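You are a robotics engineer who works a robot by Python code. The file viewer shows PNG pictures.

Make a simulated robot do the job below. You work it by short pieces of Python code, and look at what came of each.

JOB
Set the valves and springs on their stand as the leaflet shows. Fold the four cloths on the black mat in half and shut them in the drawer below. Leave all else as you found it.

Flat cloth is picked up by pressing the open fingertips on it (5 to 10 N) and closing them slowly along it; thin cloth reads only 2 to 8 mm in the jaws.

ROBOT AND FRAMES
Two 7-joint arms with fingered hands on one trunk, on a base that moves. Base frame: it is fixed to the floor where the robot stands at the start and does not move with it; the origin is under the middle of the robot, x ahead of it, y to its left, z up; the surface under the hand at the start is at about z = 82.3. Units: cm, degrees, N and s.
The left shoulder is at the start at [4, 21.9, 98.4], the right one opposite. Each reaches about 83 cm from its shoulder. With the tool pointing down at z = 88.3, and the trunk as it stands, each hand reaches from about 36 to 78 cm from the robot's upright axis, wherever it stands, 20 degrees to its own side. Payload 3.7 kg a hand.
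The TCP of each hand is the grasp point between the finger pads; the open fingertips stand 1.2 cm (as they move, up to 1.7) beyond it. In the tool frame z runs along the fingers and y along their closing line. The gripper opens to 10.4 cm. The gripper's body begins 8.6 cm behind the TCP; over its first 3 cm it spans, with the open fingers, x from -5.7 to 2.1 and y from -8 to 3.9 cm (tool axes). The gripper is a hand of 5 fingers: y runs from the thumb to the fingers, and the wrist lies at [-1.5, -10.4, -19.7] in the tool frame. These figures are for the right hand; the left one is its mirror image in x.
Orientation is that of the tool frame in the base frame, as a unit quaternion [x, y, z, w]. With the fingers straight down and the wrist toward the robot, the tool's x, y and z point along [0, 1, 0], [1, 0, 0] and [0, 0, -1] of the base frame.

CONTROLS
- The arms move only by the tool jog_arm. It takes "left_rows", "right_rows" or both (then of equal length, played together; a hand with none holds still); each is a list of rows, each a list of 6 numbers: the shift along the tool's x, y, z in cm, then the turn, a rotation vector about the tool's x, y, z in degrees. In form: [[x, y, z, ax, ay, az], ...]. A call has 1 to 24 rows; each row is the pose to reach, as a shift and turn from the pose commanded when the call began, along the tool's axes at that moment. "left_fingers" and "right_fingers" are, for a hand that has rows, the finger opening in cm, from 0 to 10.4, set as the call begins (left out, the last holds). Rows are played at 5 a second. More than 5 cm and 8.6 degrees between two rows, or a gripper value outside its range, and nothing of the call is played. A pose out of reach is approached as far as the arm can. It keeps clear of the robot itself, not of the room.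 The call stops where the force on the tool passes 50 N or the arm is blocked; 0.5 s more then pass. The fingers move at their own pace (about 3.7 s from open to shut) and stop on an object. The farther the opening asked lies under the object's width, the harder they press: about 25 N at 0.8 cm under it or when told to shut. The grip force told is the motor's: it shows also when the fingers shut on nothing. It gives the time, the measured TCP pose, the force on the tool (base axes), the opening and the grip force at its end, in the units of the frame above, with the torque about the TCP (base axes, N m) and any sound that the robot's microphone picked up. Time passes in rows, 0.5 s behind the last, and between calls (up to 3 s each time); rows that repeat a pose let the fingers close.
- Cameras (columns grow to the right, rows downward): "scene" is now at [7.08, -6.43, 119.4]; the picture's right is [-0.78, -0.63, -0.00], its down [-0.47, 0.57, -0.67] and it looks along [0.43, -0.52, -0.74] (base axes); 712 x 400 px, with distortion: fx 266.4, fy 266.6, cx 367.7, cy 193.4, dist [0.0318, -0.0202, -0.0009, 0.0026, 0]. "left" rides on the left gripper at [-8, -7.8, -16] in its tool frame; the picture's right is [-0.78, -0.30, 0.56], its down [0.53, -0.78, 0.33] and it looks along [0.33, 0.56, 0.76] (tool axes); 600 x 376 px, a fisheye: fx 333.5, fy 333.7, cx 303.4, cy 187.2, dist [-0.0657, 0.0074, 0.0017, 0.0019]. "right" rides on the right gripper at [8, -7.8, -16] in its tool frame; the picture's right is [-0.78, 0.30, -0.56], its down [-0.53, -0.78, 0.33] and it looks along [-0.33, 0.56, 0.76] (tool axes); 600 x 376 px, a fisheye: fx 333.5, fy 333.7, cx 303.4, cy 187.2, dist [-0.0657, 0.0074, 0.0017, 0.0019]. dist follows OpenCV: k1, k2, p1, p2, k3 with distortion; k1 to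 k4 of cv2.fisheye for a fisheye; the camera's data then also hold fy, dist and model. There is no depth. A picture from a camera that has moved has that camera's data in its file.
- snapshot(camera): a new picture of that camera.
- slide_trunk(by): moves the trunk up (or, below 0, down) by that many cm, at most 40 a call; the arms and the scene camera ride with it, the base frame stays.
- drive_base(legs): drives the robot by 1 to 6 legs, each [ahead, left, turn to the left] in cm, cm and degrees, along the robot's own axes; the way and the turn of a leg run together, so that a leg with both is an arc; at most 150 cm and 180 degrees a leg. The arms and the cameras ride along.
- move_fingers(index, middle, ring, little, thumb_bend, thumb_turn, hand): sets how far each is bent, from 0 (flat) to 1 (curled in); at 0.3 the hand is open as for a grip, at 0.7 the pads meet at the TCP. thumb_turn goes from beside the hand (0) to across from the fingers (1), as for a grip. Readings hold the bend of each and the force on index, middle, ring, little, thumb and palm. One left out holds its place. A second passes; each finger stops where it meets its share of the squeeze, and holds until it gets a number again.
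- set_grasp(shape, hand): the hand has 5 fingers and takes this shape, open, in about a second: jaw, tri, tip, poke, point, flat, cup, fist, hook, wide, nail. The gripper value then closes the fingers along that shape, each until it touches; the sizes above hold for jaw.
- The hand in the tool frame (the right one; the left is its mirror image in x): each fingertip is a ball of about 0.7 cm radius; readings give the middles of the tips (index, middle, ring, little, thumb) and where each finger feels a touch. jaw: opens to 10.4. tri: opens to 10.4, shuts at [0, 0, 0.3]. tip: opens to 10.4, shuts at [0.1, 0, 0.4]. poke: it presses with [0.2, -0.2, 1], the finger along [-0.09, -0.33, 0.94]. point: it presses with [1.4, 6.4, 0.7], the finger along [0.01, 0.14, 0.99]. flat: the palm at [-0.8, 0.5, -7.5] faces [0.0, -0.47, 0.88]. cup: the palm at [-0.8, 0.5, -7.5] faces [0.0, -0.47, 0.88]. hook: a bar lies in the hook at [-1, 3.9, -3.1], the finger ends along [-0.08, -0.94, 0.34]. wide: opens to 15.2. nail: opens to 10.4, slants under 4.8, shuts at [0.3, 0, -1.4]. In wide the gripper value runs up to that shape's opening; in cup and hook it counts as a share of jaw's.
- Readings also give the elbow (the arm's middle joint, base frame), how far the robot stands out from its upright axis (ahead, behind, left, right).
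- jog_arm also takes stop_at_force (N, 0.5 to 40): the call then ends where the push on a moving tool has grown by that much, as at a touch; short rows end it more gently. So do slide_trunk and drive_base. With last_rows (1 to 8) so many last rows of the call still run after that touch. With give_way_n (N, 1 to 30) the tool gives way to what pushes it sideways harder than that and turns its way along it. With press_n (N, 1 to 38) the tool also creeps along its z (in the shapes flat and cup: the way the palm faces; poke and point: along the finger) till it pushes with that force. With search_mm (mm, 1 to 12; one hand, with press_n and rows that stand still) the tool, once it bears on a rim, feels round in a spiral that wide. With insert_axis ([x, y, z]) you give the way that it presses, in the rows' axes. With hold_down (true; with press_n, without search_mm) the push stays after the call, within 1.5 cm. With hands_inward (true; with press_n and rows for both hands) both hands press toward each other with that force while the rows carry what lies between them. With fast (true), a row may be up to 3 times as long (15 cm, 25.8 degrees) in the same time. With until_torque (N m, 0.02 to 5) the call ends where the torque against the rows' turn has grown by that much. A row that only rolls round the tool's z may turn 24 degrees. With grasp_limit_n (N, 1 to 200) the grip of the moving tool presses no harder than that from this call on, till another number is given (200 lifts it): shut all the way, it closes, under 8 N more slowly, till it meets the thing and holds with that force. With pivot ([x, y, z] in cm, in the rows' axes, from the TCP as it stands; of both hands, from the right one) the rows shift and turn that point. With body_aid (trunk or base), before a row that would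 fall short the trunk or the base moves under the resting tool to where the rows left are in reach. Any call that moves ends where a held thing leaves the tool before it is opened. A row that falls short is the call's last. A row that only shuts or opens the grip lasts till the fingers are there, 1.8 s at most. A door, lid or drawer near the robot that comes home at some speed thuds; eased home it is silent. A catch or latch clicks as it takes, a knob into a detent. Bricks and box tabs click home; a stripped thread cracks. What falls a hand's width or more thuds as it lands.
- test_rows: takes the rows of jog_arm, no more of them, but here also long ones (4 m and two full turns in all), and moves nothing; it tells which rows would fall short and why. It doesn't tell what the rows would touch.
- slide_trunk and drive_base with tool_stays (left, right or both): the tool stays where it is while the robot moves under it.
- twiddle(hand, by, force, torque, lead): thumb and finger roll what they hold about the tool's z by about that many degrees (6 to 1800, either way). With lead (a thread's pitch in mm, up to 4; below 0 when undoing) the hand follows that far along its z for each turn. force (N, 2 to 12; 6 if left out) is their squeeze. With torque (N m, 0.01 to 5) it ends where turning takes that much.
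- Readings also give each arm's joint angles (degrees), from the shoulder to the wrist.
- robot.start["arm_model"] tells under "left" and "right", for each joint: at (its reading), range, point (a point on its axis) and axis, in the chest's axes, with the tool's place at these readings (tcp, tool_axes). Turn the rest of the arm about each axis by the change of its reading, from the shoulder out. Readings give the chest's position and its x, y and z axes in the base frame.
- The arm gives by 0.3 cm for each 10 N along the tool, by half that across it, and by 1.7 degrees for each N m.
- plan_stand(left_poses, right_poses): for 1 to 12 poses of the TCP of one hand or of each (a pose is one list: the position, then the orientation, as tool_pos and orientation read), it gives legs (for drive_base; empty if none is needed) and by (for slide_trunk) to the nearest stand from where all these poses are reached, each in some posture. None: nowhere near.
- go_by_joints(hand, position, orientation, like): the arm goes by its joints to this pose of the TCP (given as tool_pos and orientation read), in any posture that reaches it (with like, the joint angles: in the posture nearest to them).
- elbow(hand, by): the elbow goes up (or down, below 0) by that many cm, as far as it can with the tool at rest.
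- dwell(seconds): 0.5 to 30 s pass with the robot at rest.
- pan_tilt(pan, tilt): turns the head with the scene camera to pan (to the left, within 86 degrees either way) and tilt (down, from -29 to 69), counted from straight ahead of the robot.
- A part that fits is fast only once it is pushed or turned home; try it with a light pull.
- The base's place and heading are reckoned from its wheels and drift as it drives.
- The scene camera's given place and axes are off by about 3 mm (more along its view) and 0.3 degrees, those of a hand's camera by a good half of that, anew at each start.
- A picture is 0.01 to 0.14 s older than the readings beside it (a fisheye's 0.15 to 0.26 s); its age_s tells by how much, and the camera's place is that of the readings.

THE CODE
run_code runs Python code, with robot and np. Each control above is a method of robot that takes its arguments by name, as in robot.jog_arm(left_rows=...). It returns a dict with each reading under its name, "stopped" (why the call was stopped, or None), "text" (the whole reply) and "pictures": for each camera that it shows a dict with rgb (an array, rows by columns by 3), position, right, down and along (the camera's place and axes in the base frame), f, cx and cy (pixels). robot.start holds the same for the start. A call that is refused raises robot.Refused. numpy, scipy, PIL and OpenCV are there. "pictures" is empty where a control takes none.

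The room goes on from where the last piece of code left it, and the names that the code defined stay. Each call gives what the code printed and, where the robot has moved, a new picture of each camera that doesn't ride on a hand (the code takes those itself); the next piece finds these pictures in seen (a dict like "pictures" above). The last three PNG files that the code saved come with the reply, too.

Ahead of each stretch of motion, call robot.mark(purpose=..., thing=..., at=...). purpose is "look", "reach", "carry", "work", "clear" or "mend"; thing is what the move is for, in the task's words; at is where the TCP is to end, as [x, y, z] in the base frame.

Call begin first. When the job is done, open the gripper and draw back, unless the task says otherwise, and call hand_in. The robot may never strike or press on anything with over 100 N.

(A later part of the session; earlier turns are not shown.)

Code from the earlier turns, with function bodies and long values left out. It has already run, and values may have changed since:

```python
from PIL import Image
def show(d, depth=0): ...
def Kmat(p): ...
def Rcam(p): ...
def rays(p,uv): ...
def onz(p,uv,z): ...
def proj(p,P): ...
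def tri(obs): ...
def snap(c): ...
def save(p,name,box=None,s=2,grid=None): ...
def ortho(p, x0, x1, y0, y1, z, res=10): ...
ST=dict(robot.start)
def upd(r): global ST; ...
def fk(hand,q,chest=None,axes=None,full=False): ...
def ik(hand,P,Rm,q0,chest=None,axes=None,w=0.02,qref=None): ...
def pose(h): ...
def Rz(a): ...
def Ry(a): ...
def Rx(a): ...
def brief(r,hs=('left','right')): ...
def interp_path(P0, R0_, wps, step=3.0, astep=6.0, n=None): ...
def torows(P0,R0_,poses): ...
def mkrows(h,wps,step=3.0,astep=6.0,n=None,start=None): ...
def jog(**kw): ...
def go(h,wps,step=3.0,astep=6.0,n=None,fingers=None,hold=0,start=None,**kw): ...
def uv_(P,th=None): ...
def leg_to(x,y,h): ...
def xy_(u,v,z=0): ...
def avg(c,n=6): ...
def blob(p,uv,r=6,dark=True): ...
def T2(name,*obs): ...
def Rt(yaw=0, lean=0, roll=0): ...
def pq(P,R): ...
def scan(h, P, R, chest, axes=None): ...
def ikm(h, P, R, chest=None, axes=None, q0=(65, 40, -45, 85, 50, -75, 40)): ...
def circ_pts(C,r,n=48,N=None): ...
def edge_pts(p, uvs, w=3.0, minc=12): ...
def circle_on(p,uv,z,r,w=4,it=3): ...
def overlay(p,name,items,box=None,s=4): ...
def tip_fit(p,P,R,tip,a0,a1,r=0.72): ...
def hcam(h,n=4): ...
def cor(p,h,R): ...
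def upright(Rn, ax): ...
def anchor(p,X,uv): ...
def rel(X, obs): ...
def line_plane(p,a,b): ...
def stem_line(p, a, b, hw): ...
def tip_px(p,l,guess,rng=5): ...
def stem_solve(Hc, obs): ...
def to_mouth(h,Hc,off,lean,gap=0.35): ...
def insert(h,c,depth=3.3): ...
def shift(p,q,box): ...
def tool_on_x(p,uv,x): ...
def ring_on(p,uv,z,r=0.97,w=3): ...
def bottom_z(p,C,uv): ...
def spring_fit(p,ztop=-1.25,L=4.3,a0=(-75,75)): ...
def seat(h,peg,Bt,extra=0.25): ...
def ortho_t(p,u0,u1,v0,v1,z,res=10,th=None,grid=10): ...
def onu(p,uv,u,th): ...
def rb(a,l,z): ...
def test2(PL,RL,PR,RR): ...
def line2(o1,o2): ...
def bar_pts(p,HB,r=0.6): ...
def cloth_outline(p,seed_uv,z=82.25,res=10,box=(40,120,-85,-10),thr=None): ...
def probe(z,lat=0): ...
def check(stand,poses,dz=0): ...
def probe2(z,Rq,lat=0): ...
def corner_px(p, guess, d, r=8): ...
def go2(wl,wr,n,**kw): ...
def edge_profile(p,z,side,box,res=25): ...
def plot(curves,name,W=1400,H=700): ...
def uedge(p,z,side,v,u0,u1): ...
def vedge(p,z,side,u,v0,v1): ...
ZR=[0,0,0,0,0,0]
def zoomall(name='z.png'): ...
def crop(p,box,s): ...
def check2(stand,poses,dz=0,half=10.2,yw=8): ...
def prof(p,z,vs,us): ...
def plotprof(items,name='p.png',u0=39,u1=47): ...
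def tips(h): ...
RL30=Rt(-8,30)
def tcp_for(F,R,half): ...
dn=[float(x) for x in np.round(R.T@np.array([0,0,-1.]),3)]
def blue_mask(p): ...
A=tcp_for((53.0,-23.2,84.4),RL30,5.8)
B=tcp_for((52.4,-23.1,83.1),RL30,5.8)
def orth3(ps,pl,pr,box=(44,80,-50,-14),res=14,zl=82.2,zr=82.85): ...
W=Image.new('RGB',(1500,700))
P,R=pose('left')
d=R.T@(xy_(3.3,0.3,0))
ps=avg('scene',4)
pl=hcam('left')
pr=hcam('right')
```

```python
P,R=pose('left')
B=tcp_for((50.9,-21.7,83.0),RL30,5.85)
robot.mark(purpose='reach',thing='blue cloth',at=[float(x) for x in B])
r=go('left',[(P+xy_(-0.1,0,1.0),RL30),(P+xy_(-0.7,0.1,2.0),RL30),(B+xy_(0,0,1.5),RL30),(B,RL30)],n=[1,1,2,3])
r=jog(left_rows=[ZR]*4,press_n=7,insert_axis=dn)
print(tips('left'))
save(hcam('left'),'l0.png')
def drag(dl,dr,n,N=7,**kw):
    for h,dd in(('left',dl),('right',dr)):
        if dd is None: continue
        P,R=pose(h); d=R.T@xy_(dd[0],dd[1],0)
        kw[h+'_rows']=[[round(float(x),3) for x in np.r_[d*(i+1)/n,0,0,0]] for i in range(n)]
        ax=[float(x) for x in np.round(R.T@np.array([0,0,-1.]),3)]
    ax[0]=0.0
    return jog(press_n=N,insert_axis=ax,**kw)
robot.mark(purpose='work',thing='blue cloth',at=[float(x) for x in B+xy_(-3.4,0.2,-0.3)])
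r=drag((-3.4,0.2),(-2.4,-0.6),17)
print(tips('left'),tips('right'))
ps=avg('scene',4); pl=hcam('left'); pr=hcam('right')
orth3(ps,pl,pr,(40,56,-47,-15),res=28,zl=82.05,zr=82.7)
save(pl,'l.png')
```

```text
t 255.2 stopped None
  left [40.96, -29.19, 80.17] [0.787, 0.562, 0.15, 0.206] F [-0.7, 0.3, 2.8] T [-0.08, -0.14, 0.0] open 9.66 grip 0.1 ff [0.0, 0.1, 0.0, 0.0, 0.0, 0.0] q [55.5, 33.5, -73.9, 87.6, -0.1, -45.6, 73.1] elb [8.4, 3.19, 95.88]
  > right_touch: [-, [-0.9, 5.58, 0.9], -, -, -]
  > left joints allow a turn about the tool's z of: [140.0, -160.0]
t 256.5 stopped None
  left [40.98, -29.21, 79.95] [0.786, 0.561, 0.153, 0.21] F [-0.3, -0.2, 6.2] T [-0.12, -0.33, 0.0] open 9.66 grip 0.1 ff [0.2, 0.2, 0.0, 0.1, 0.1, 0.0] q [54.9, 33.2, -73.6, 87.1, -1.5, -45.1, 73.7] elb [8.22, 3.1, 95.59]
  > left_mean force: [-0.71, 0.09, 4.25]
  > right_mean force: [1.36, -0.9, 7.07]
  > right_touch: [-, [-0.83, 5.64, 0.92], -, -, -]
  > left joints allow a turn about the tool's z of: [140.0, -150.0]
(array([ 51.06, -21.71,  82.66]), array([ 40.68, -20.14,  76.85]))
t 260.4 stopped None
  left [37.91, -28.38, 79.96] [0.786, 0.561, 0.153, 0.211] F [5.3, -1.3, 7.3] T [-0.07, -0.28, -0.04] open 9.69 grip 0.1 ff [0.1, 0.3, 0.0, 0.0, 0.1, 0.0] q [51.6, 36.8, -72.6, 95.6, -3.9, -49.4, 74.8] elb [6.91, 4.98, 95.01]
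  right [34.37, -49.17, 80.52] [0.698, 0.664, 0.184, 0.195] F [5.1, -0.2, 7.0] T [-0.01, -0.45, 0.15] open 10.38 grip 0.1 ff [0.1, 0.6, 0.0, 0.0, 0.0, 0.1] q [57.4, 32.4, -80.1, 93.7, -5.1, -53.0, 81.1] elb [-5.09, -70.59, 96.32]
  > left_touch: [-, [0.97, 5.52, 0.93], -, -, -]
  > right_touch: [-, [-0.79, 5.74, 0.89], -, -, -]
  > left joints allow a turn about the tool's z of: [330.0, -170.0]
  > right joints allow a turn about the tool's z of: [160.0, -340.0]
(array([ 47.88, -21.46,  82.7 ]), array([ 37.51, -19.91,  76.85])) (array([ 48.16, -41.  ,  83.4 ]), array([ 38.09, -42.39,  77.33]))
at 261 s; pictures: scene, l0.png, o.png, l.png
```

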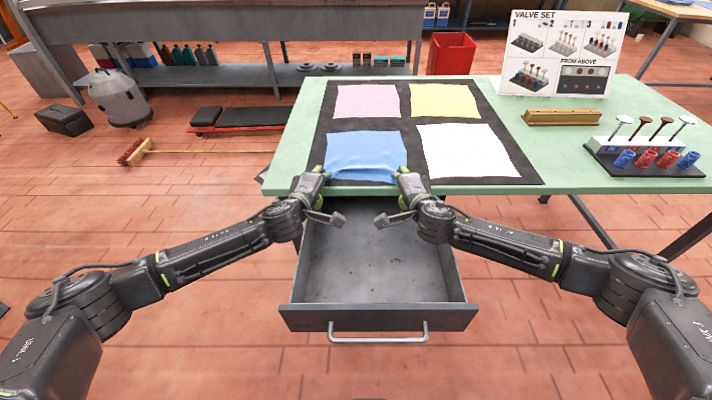

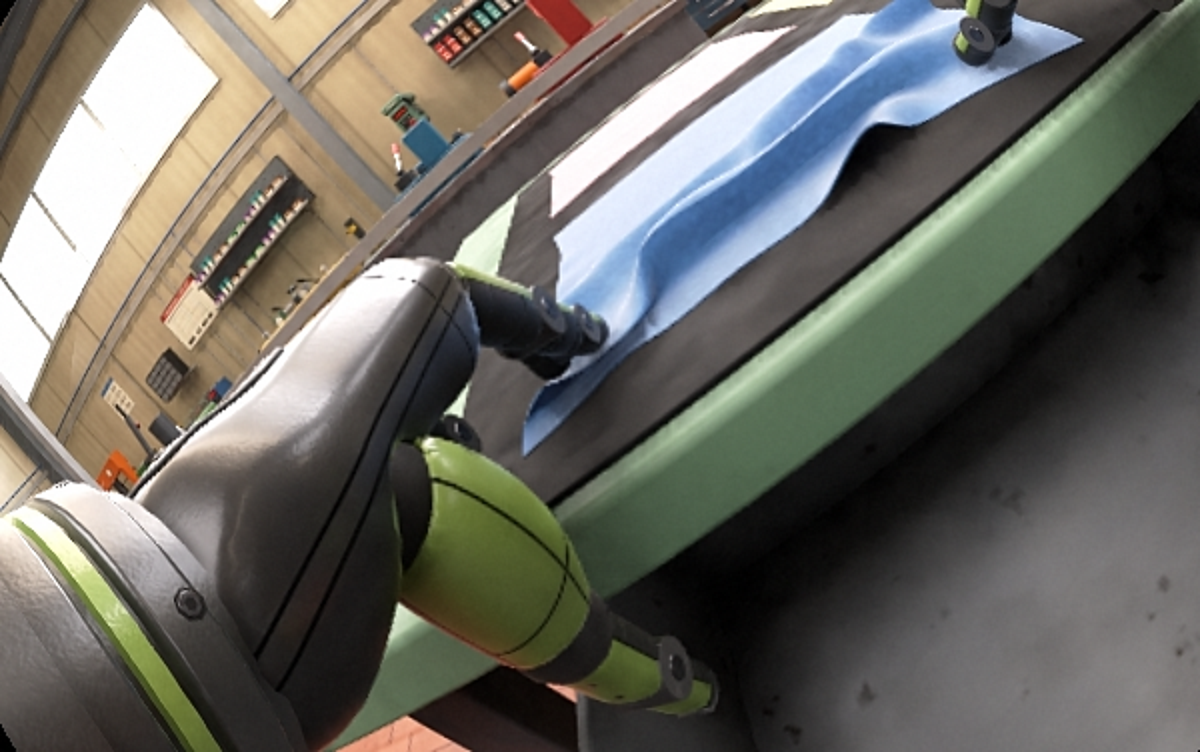

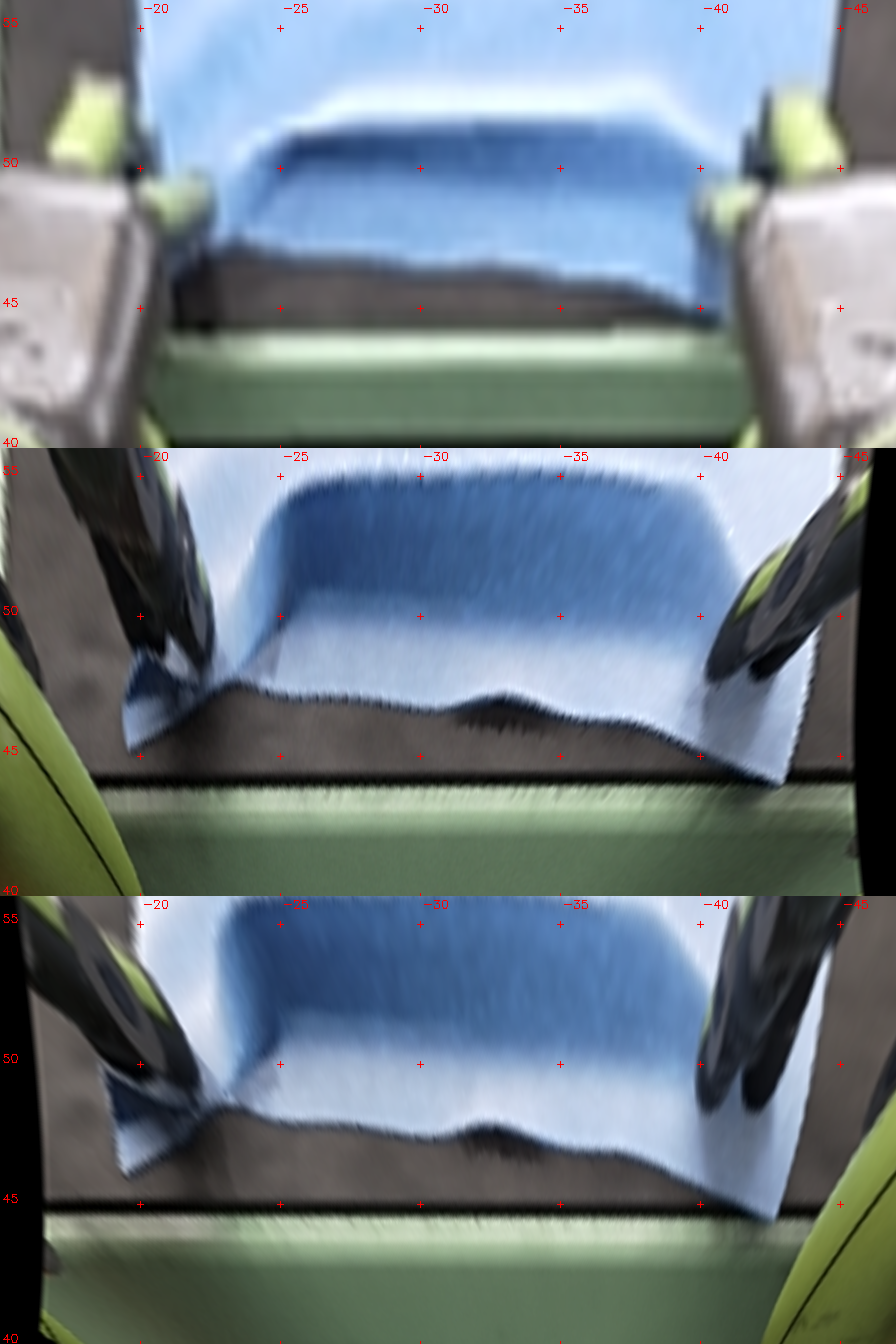

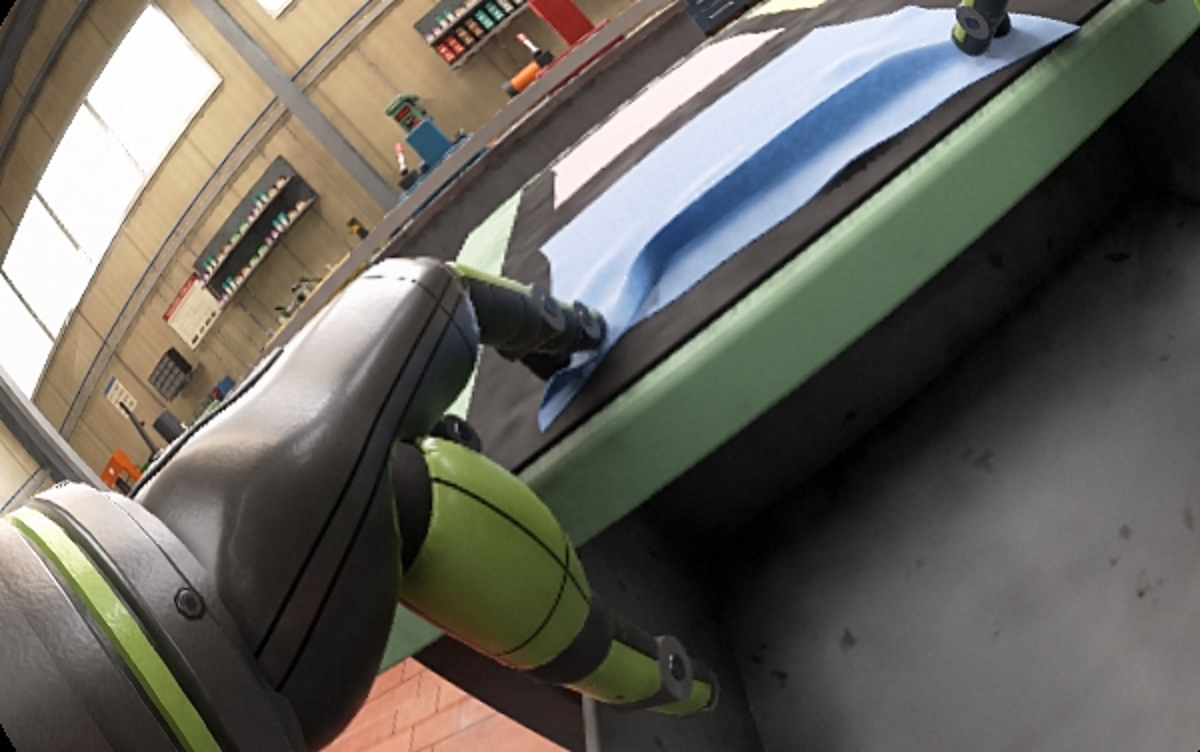

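```python
P,R=pose('left')
robot.mark(purpose='work',thing='blue cloth',at=[float(x) for x in P+xy_(-3.4,0,0)])
r=drag((-3.5,0.0),(-2.9,-0.3),17)
print(tips('left'),tips('right'))
ps=avg('scene',4); pl=hcam('left'); pr=hcam('right')
save(pl,'l.png'); save(pr,'r.png'); save(ps,'s.png',box=(290,120,440,220),s=8)
```

```text
t 264.6 stopped None
  left [34.49, -27.67, 80.0] [0.786, 0.561, 0.153, 0.211] F [4.4, -1.4, 7.2] T [-0.05, -0.29, -0.05] open 9.72 grip 0.1 ff [0.0, 0.3, 0.0, 0.0, 0.0, 0.1] q [48.2, 39.8, -72.0, 103.7, -6.3, -53.9, 75.7] elb [5.5, 6.71, 94.51]
  right [31.5, -48.96, 80.54] [0.698, 0.664, 0.184, 0.195] F [4.9, -0.5, 6.8] T [0.0, -0.47, 0.1] open 10.38 grip 0.0 ff [0.0, 0.3, 0.1, 0.0, 0.1, 0.0] q [55.0, 35.1, -79.7, 100.5, -6.9, -56.8, 81.5] elb [-6.57, -71.72, 95.8]
  > left_touch: [-, [0.94, 5.66, 1.1], -, -, -]
  > right_touch: [-, [-0.79, 5.68, 0.87], -, -, -]
  > left joints allow a turn about the tool's z of: [330.0, -150.0]
  > right joints allow a turn about the tool's z of: [170.0, -340.0]
(array([ 44.39, -21.44,  82.76]), array([ 34.02, -19.86,  76.89])) (array([ 45.42, -41.36,  83.36]), array([ 35.23, -42.72,  77.35]))
at 265 s; pictures: scene, l.png, r.png, s.png
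```

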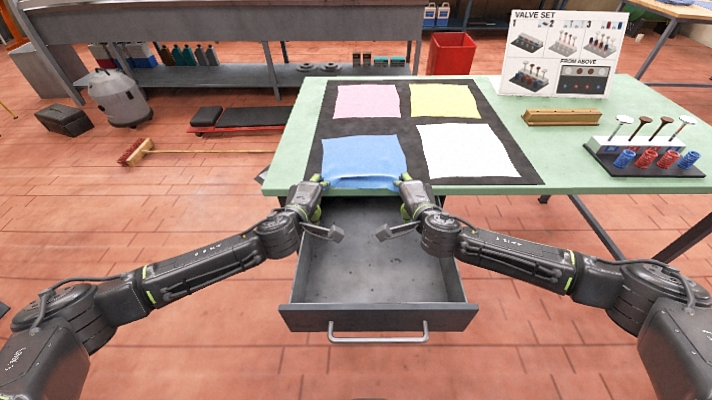

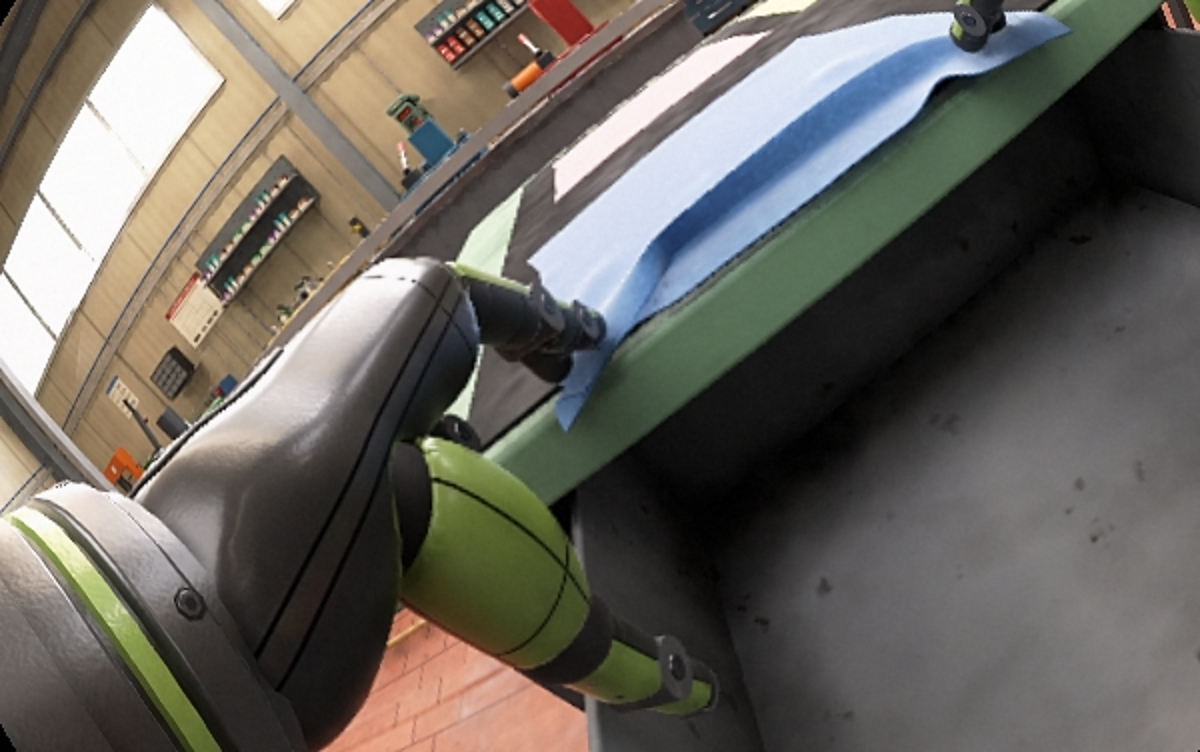

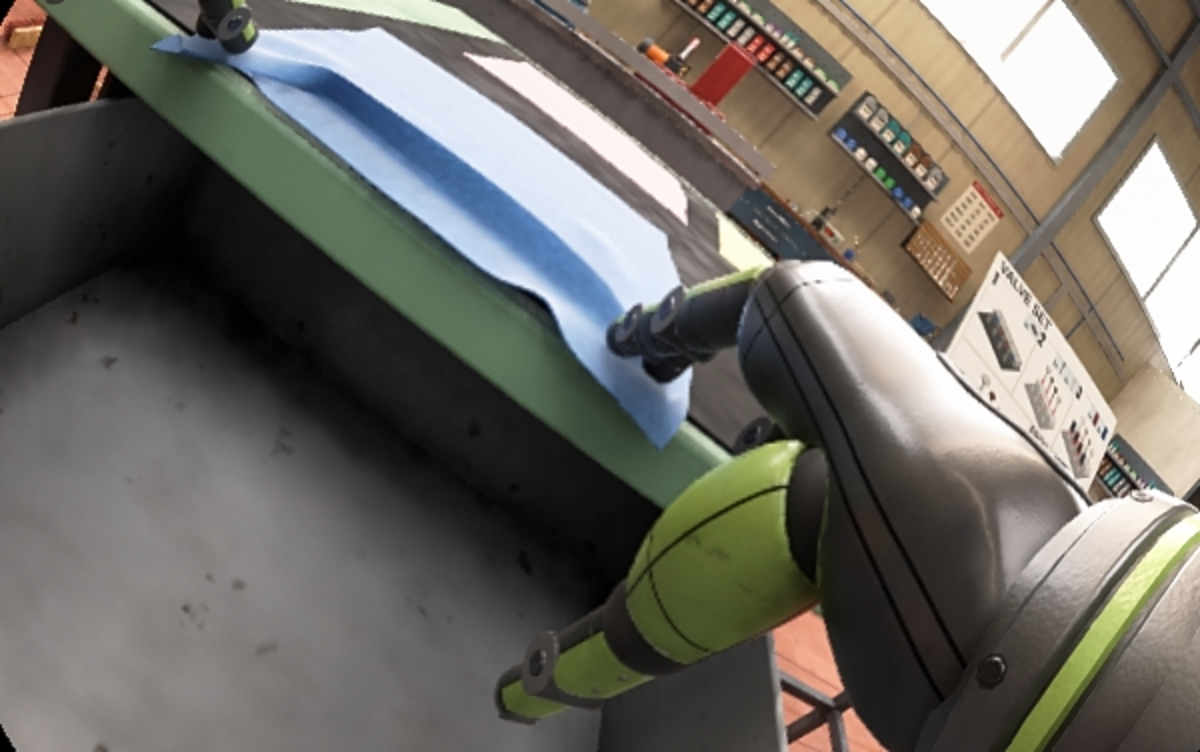

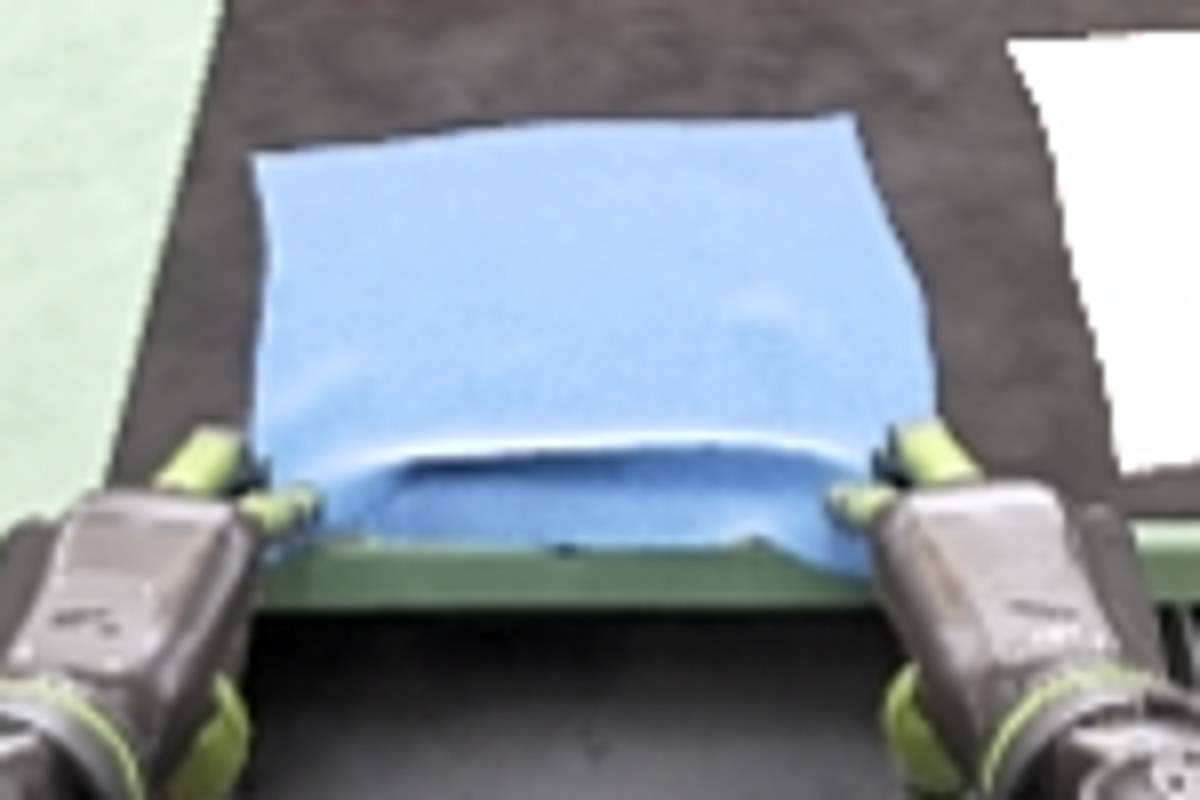

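```python
ps=avg('scene',6); pl=hcam('left',6); pr=hcam('right',6)
orth3(ps,pl,pr,(38,52,-47,-15),res=32,zl=82.05,zr=82.7)
W=Image.new('RGB',(1500,1250)); W.paste(crop(pr,(60,0,180,80),6),(0,0)); W.paste(crop(pl,(240,130,360,235),6),(750,0)); W.paste(crop(pr,(250,130,370,235),6),(0,630)); W.paste(crop(pl,(440,0,560,80),6),(750,640)); W.save('z.png')
print(np.round(uv_(pl['position']),1),np.round(uv_(pr['position']),1))
```

```text
[ 23.3 -26.8  89.9] [ 24.2 -36.1  90.3]
at 268 s; pictures: o.png, z.png
```

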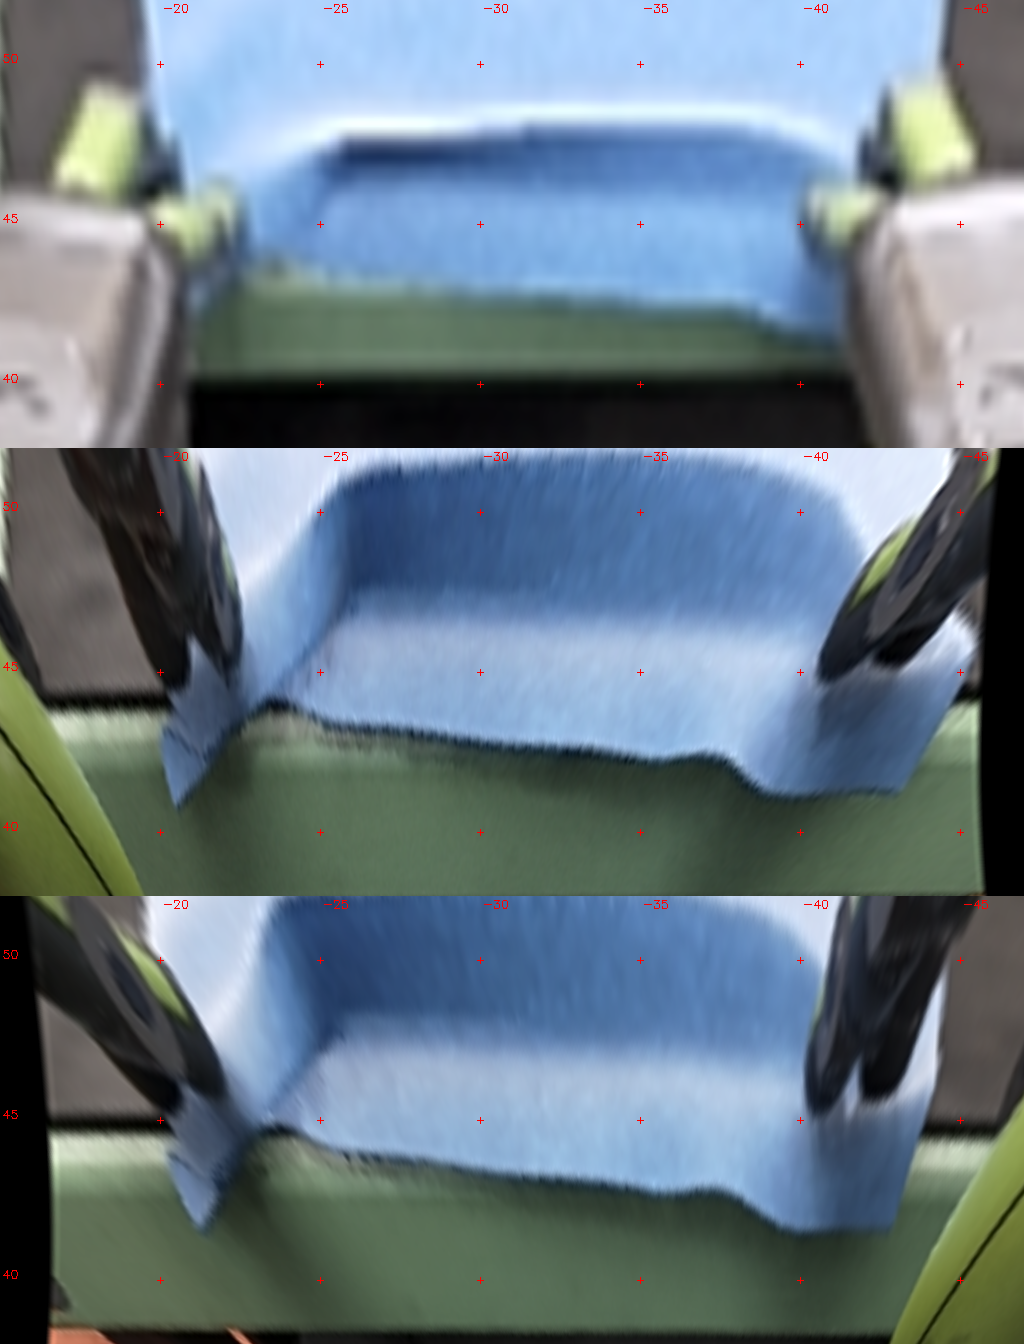

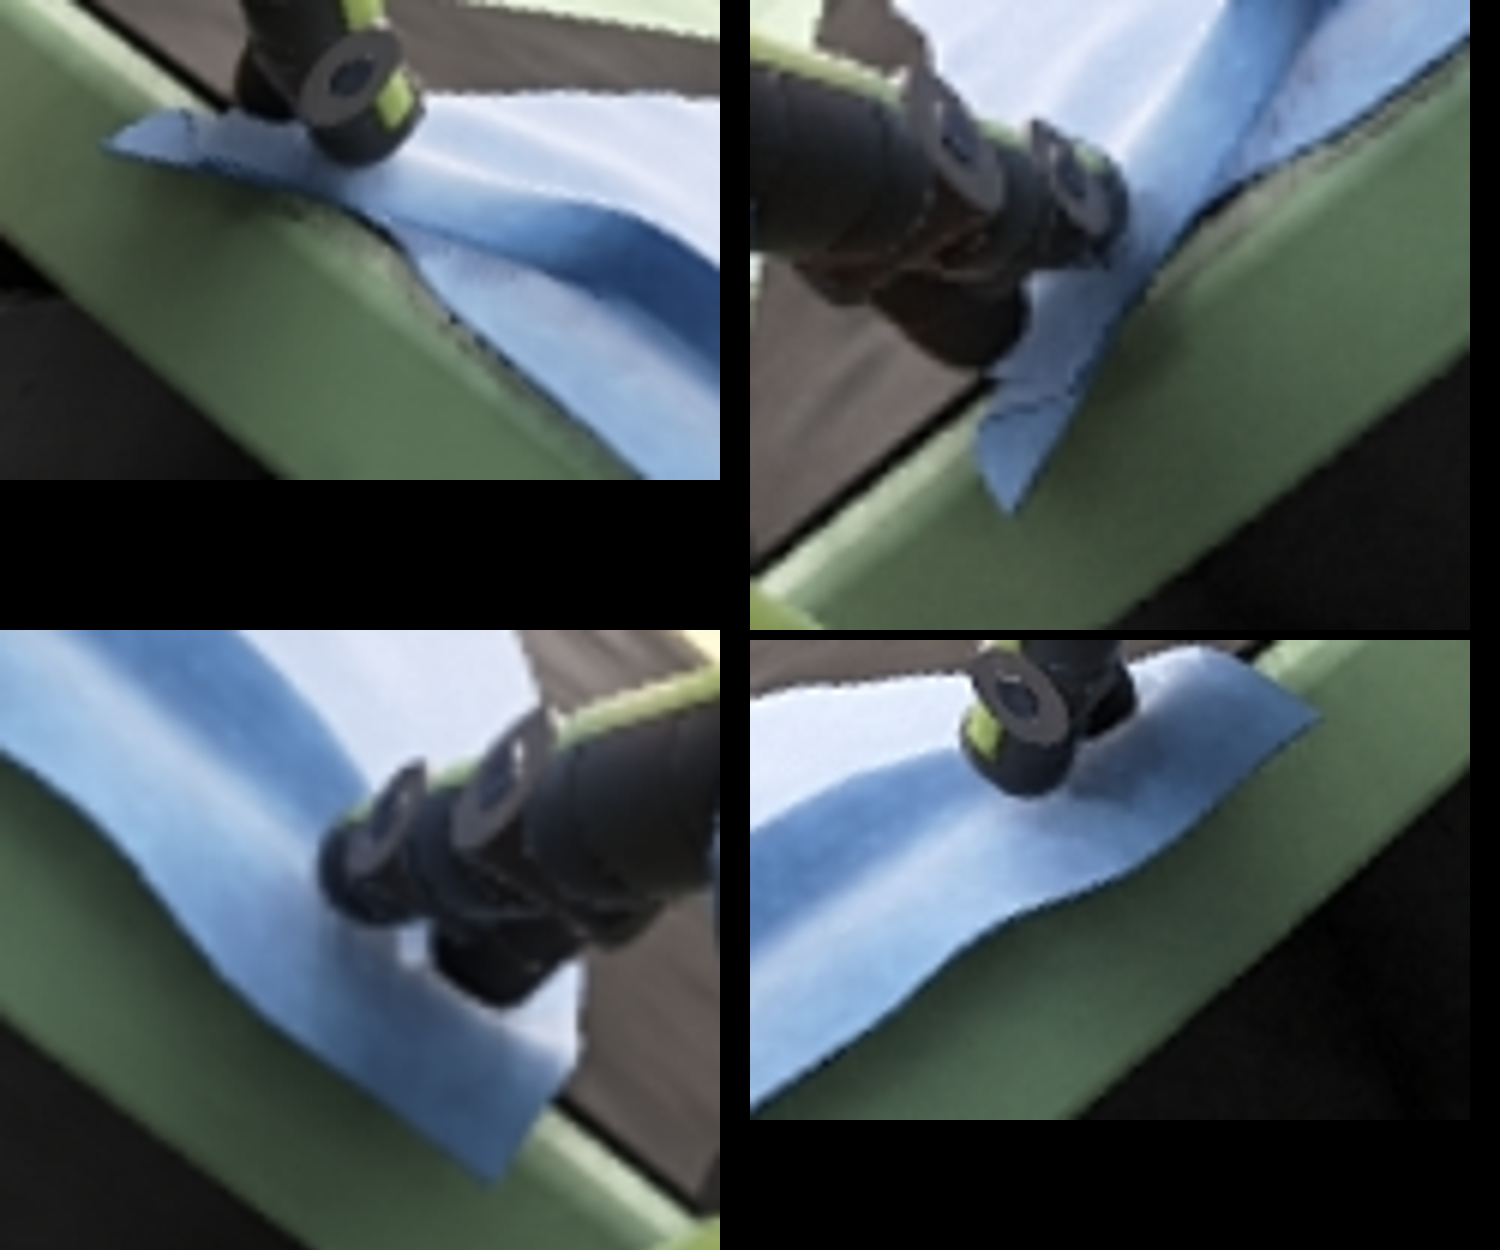

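```python
P,R=pose('left')
robot.mark(purpose='mend',thing='blue cloth',at=[float(x) for x in P+xy_(4.8,0.3,0)])
r=drag((4.9,0.3),None,20,N=6.5)
print(tips('left'),tips('right'))
ps=avg('scene',4); pl=hcam('left'); pr=hcam('right')
orth3(ps,pl,pr,(38,56,-47,-15),res=26,zl=82.05,zr=82.7)
save(pl,'l.png'); save(pr,'r.png')
```

```text
t 272.4 stopped None
  left [38.8, -28.49, 80.67] [0.786, 0.558, 0.153, 0.217] F [-6.8, 0.9, 10.8] T [-0.26, -0.53, -0.15] open 9.54 grip 0.1 ff [0.0, 0.0, 0.0, 0.1, 0.0, 0.0] q [51.6, 36.0, -70.8, 93.5, -2.7, -47.3, 72.8] elb [7.01, 4.7, 94.89]
  > right_touch: [-, [-0.86, 5.7, 0.87], -, -, -]
  > left joints allow a turn about the tool's z of: [340.0, -170.0]
(array([ 48.27, -21.34,  82.96]), array([ 38.44, -19.84,  77.51])) (array([ 45.17, -41.36,  83.36]), array([ 34.91, -42.71,  77.37]))
at 273 s; pictures: scene, o.png, l.png, r.png
```

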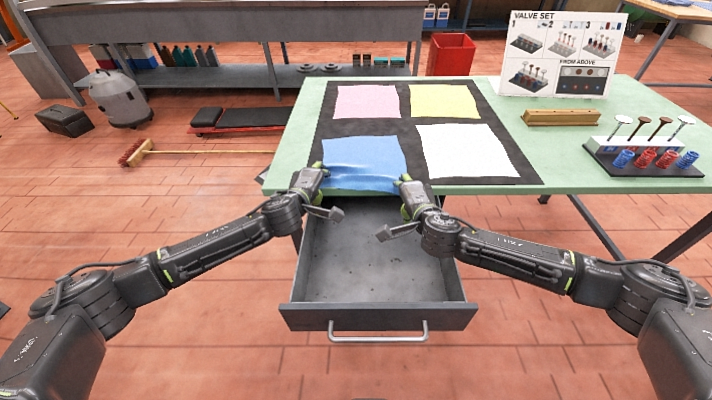

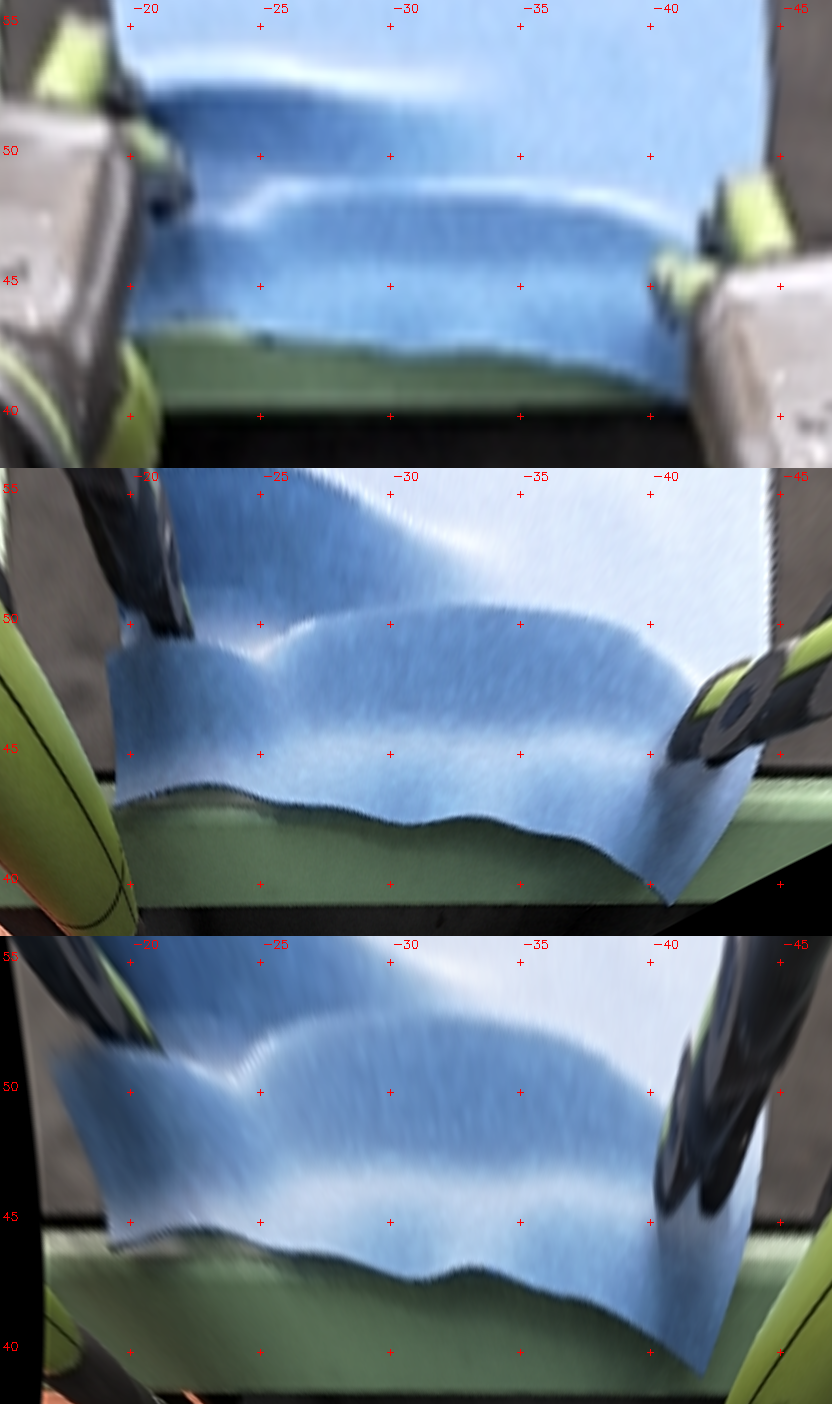

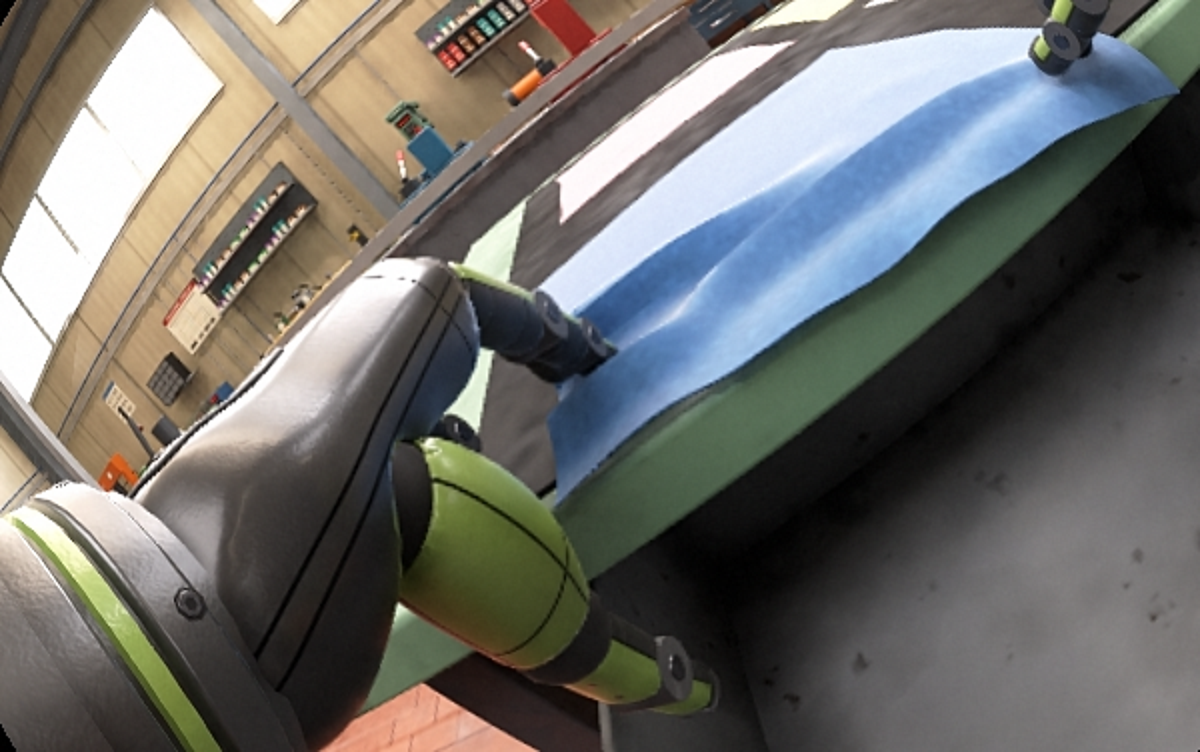

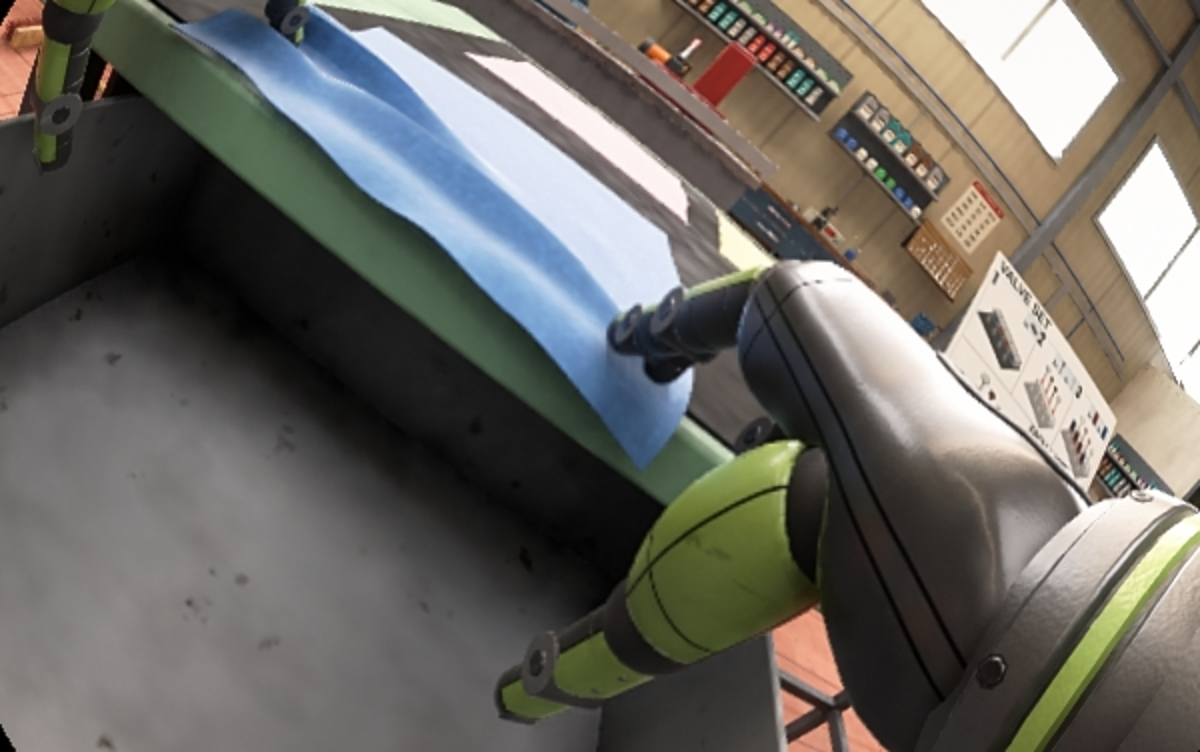

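```python
P,R=pose('left')
B=tcp_for((46.1,-21.9,82.95),RL30,5.85)
robot.mark(purpose='reach',thing='blue cloth',at=[float(x) for x in B])
r=go('left',[(P+xy_(0.0,0,2.0),RL30),(B+xy_(-0.9,0,2.2),RL30),(B+xy_(-0.8,0,0.5),RL30),(B,RL30)],n=[2,2,2,3])
r=jog(left_rows=[ZR]*3,press_n=7,insert_axis=dn)
print(tips('left'))
save(hcam('left'),'l0.png')
robot.mark(purpose='work',thing='blue cloth',at=[float(x) for x in B+xy_(-2.2,0.0,-0.3)])
r=drag((-2.2,0.1),None,11)
print(tips('left'),tips('right'))
ps=avg('scene',4); pl=hcam('left'); pr=hcam('right')
save(pl,'l.png'); save(pr,'r.png')
```

```text
t 275.0 stopped None
  left [36.34, -28.34, 79.94] [0.786, 0.564, 0.15, 0.206] F [-1.3, 1.4, 4.3] T [-0.11, -0.28, 0.04] open 9.51 grip 0.0 ff [0.1, 0.9, 0.1, 0.1, 0.0, 0.0] q [49.8, 37.2, -71.3, 98.6, -3.8, -51.9, 73.7] elb [6.31, 5.38, 94.5]
  > left_touch: [-, [0.89, 5.62, 0.89], -, -, -]
  > left joints allow a turn about the tool's z of: [340.0, -180.0]
t 276.1 stopped None
  left [36.4, -28.4, 79.94] [0.785, 0.563, 0.152, 0.208] F [-2.5, 1.6, 7.5] T [-0.13, -0.46, 0.12] open 9.51 grip 0.1 ff [0.0, 1.0, 0.1, 0.1, 0.0, 0.1] q [49.6, 37.1, -71.2, 98.4, -4.3, -51.6, 73.9] elb [6.28, 5.3, 94.39]
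  > left_mean force: [-1.58, 1.15, 6.36]
  > left_touch: [-, [0.89, 5.61, 0.88], -, -, -]
  > right_mean force: [1.35, -0.44, 8.05]
  > left joints allow a turn about the tool's z of: [340.0, -180.0]
(array([ 46.33, -21.78,  82.6 ]), array([ 36.01, -20.24,  76.86]))
t 278.9 stopped None
  left [34.49, -27.96, 80.15] [0.785, 0.563, 0.151, 0.209] F [2.3, -0.8, 7.8] T [-0.14, -0.37, 0.0] open 9.51 grip 0.0 ff [0.0, 0.0, 0.1, 0.0, 0.0, 0.0] q [47.7, 39.0, -70.7, 103.2, -5.5, -54.2, 74.5] elb [5.5, 6.38, 94.11]
  > left joints allow a turn about the tool's z of: [330.0, -150.0]
(array([ 44.23, -21.62,  82.64]), array([ 34.05, -20.17,  77.07])) (array([ 44.96, -41.46,  83.3 ]), array([ 34.98, -42.69,  77.41]))
at 279 s; pictures: scene, l0.png, l.png, r.png
```

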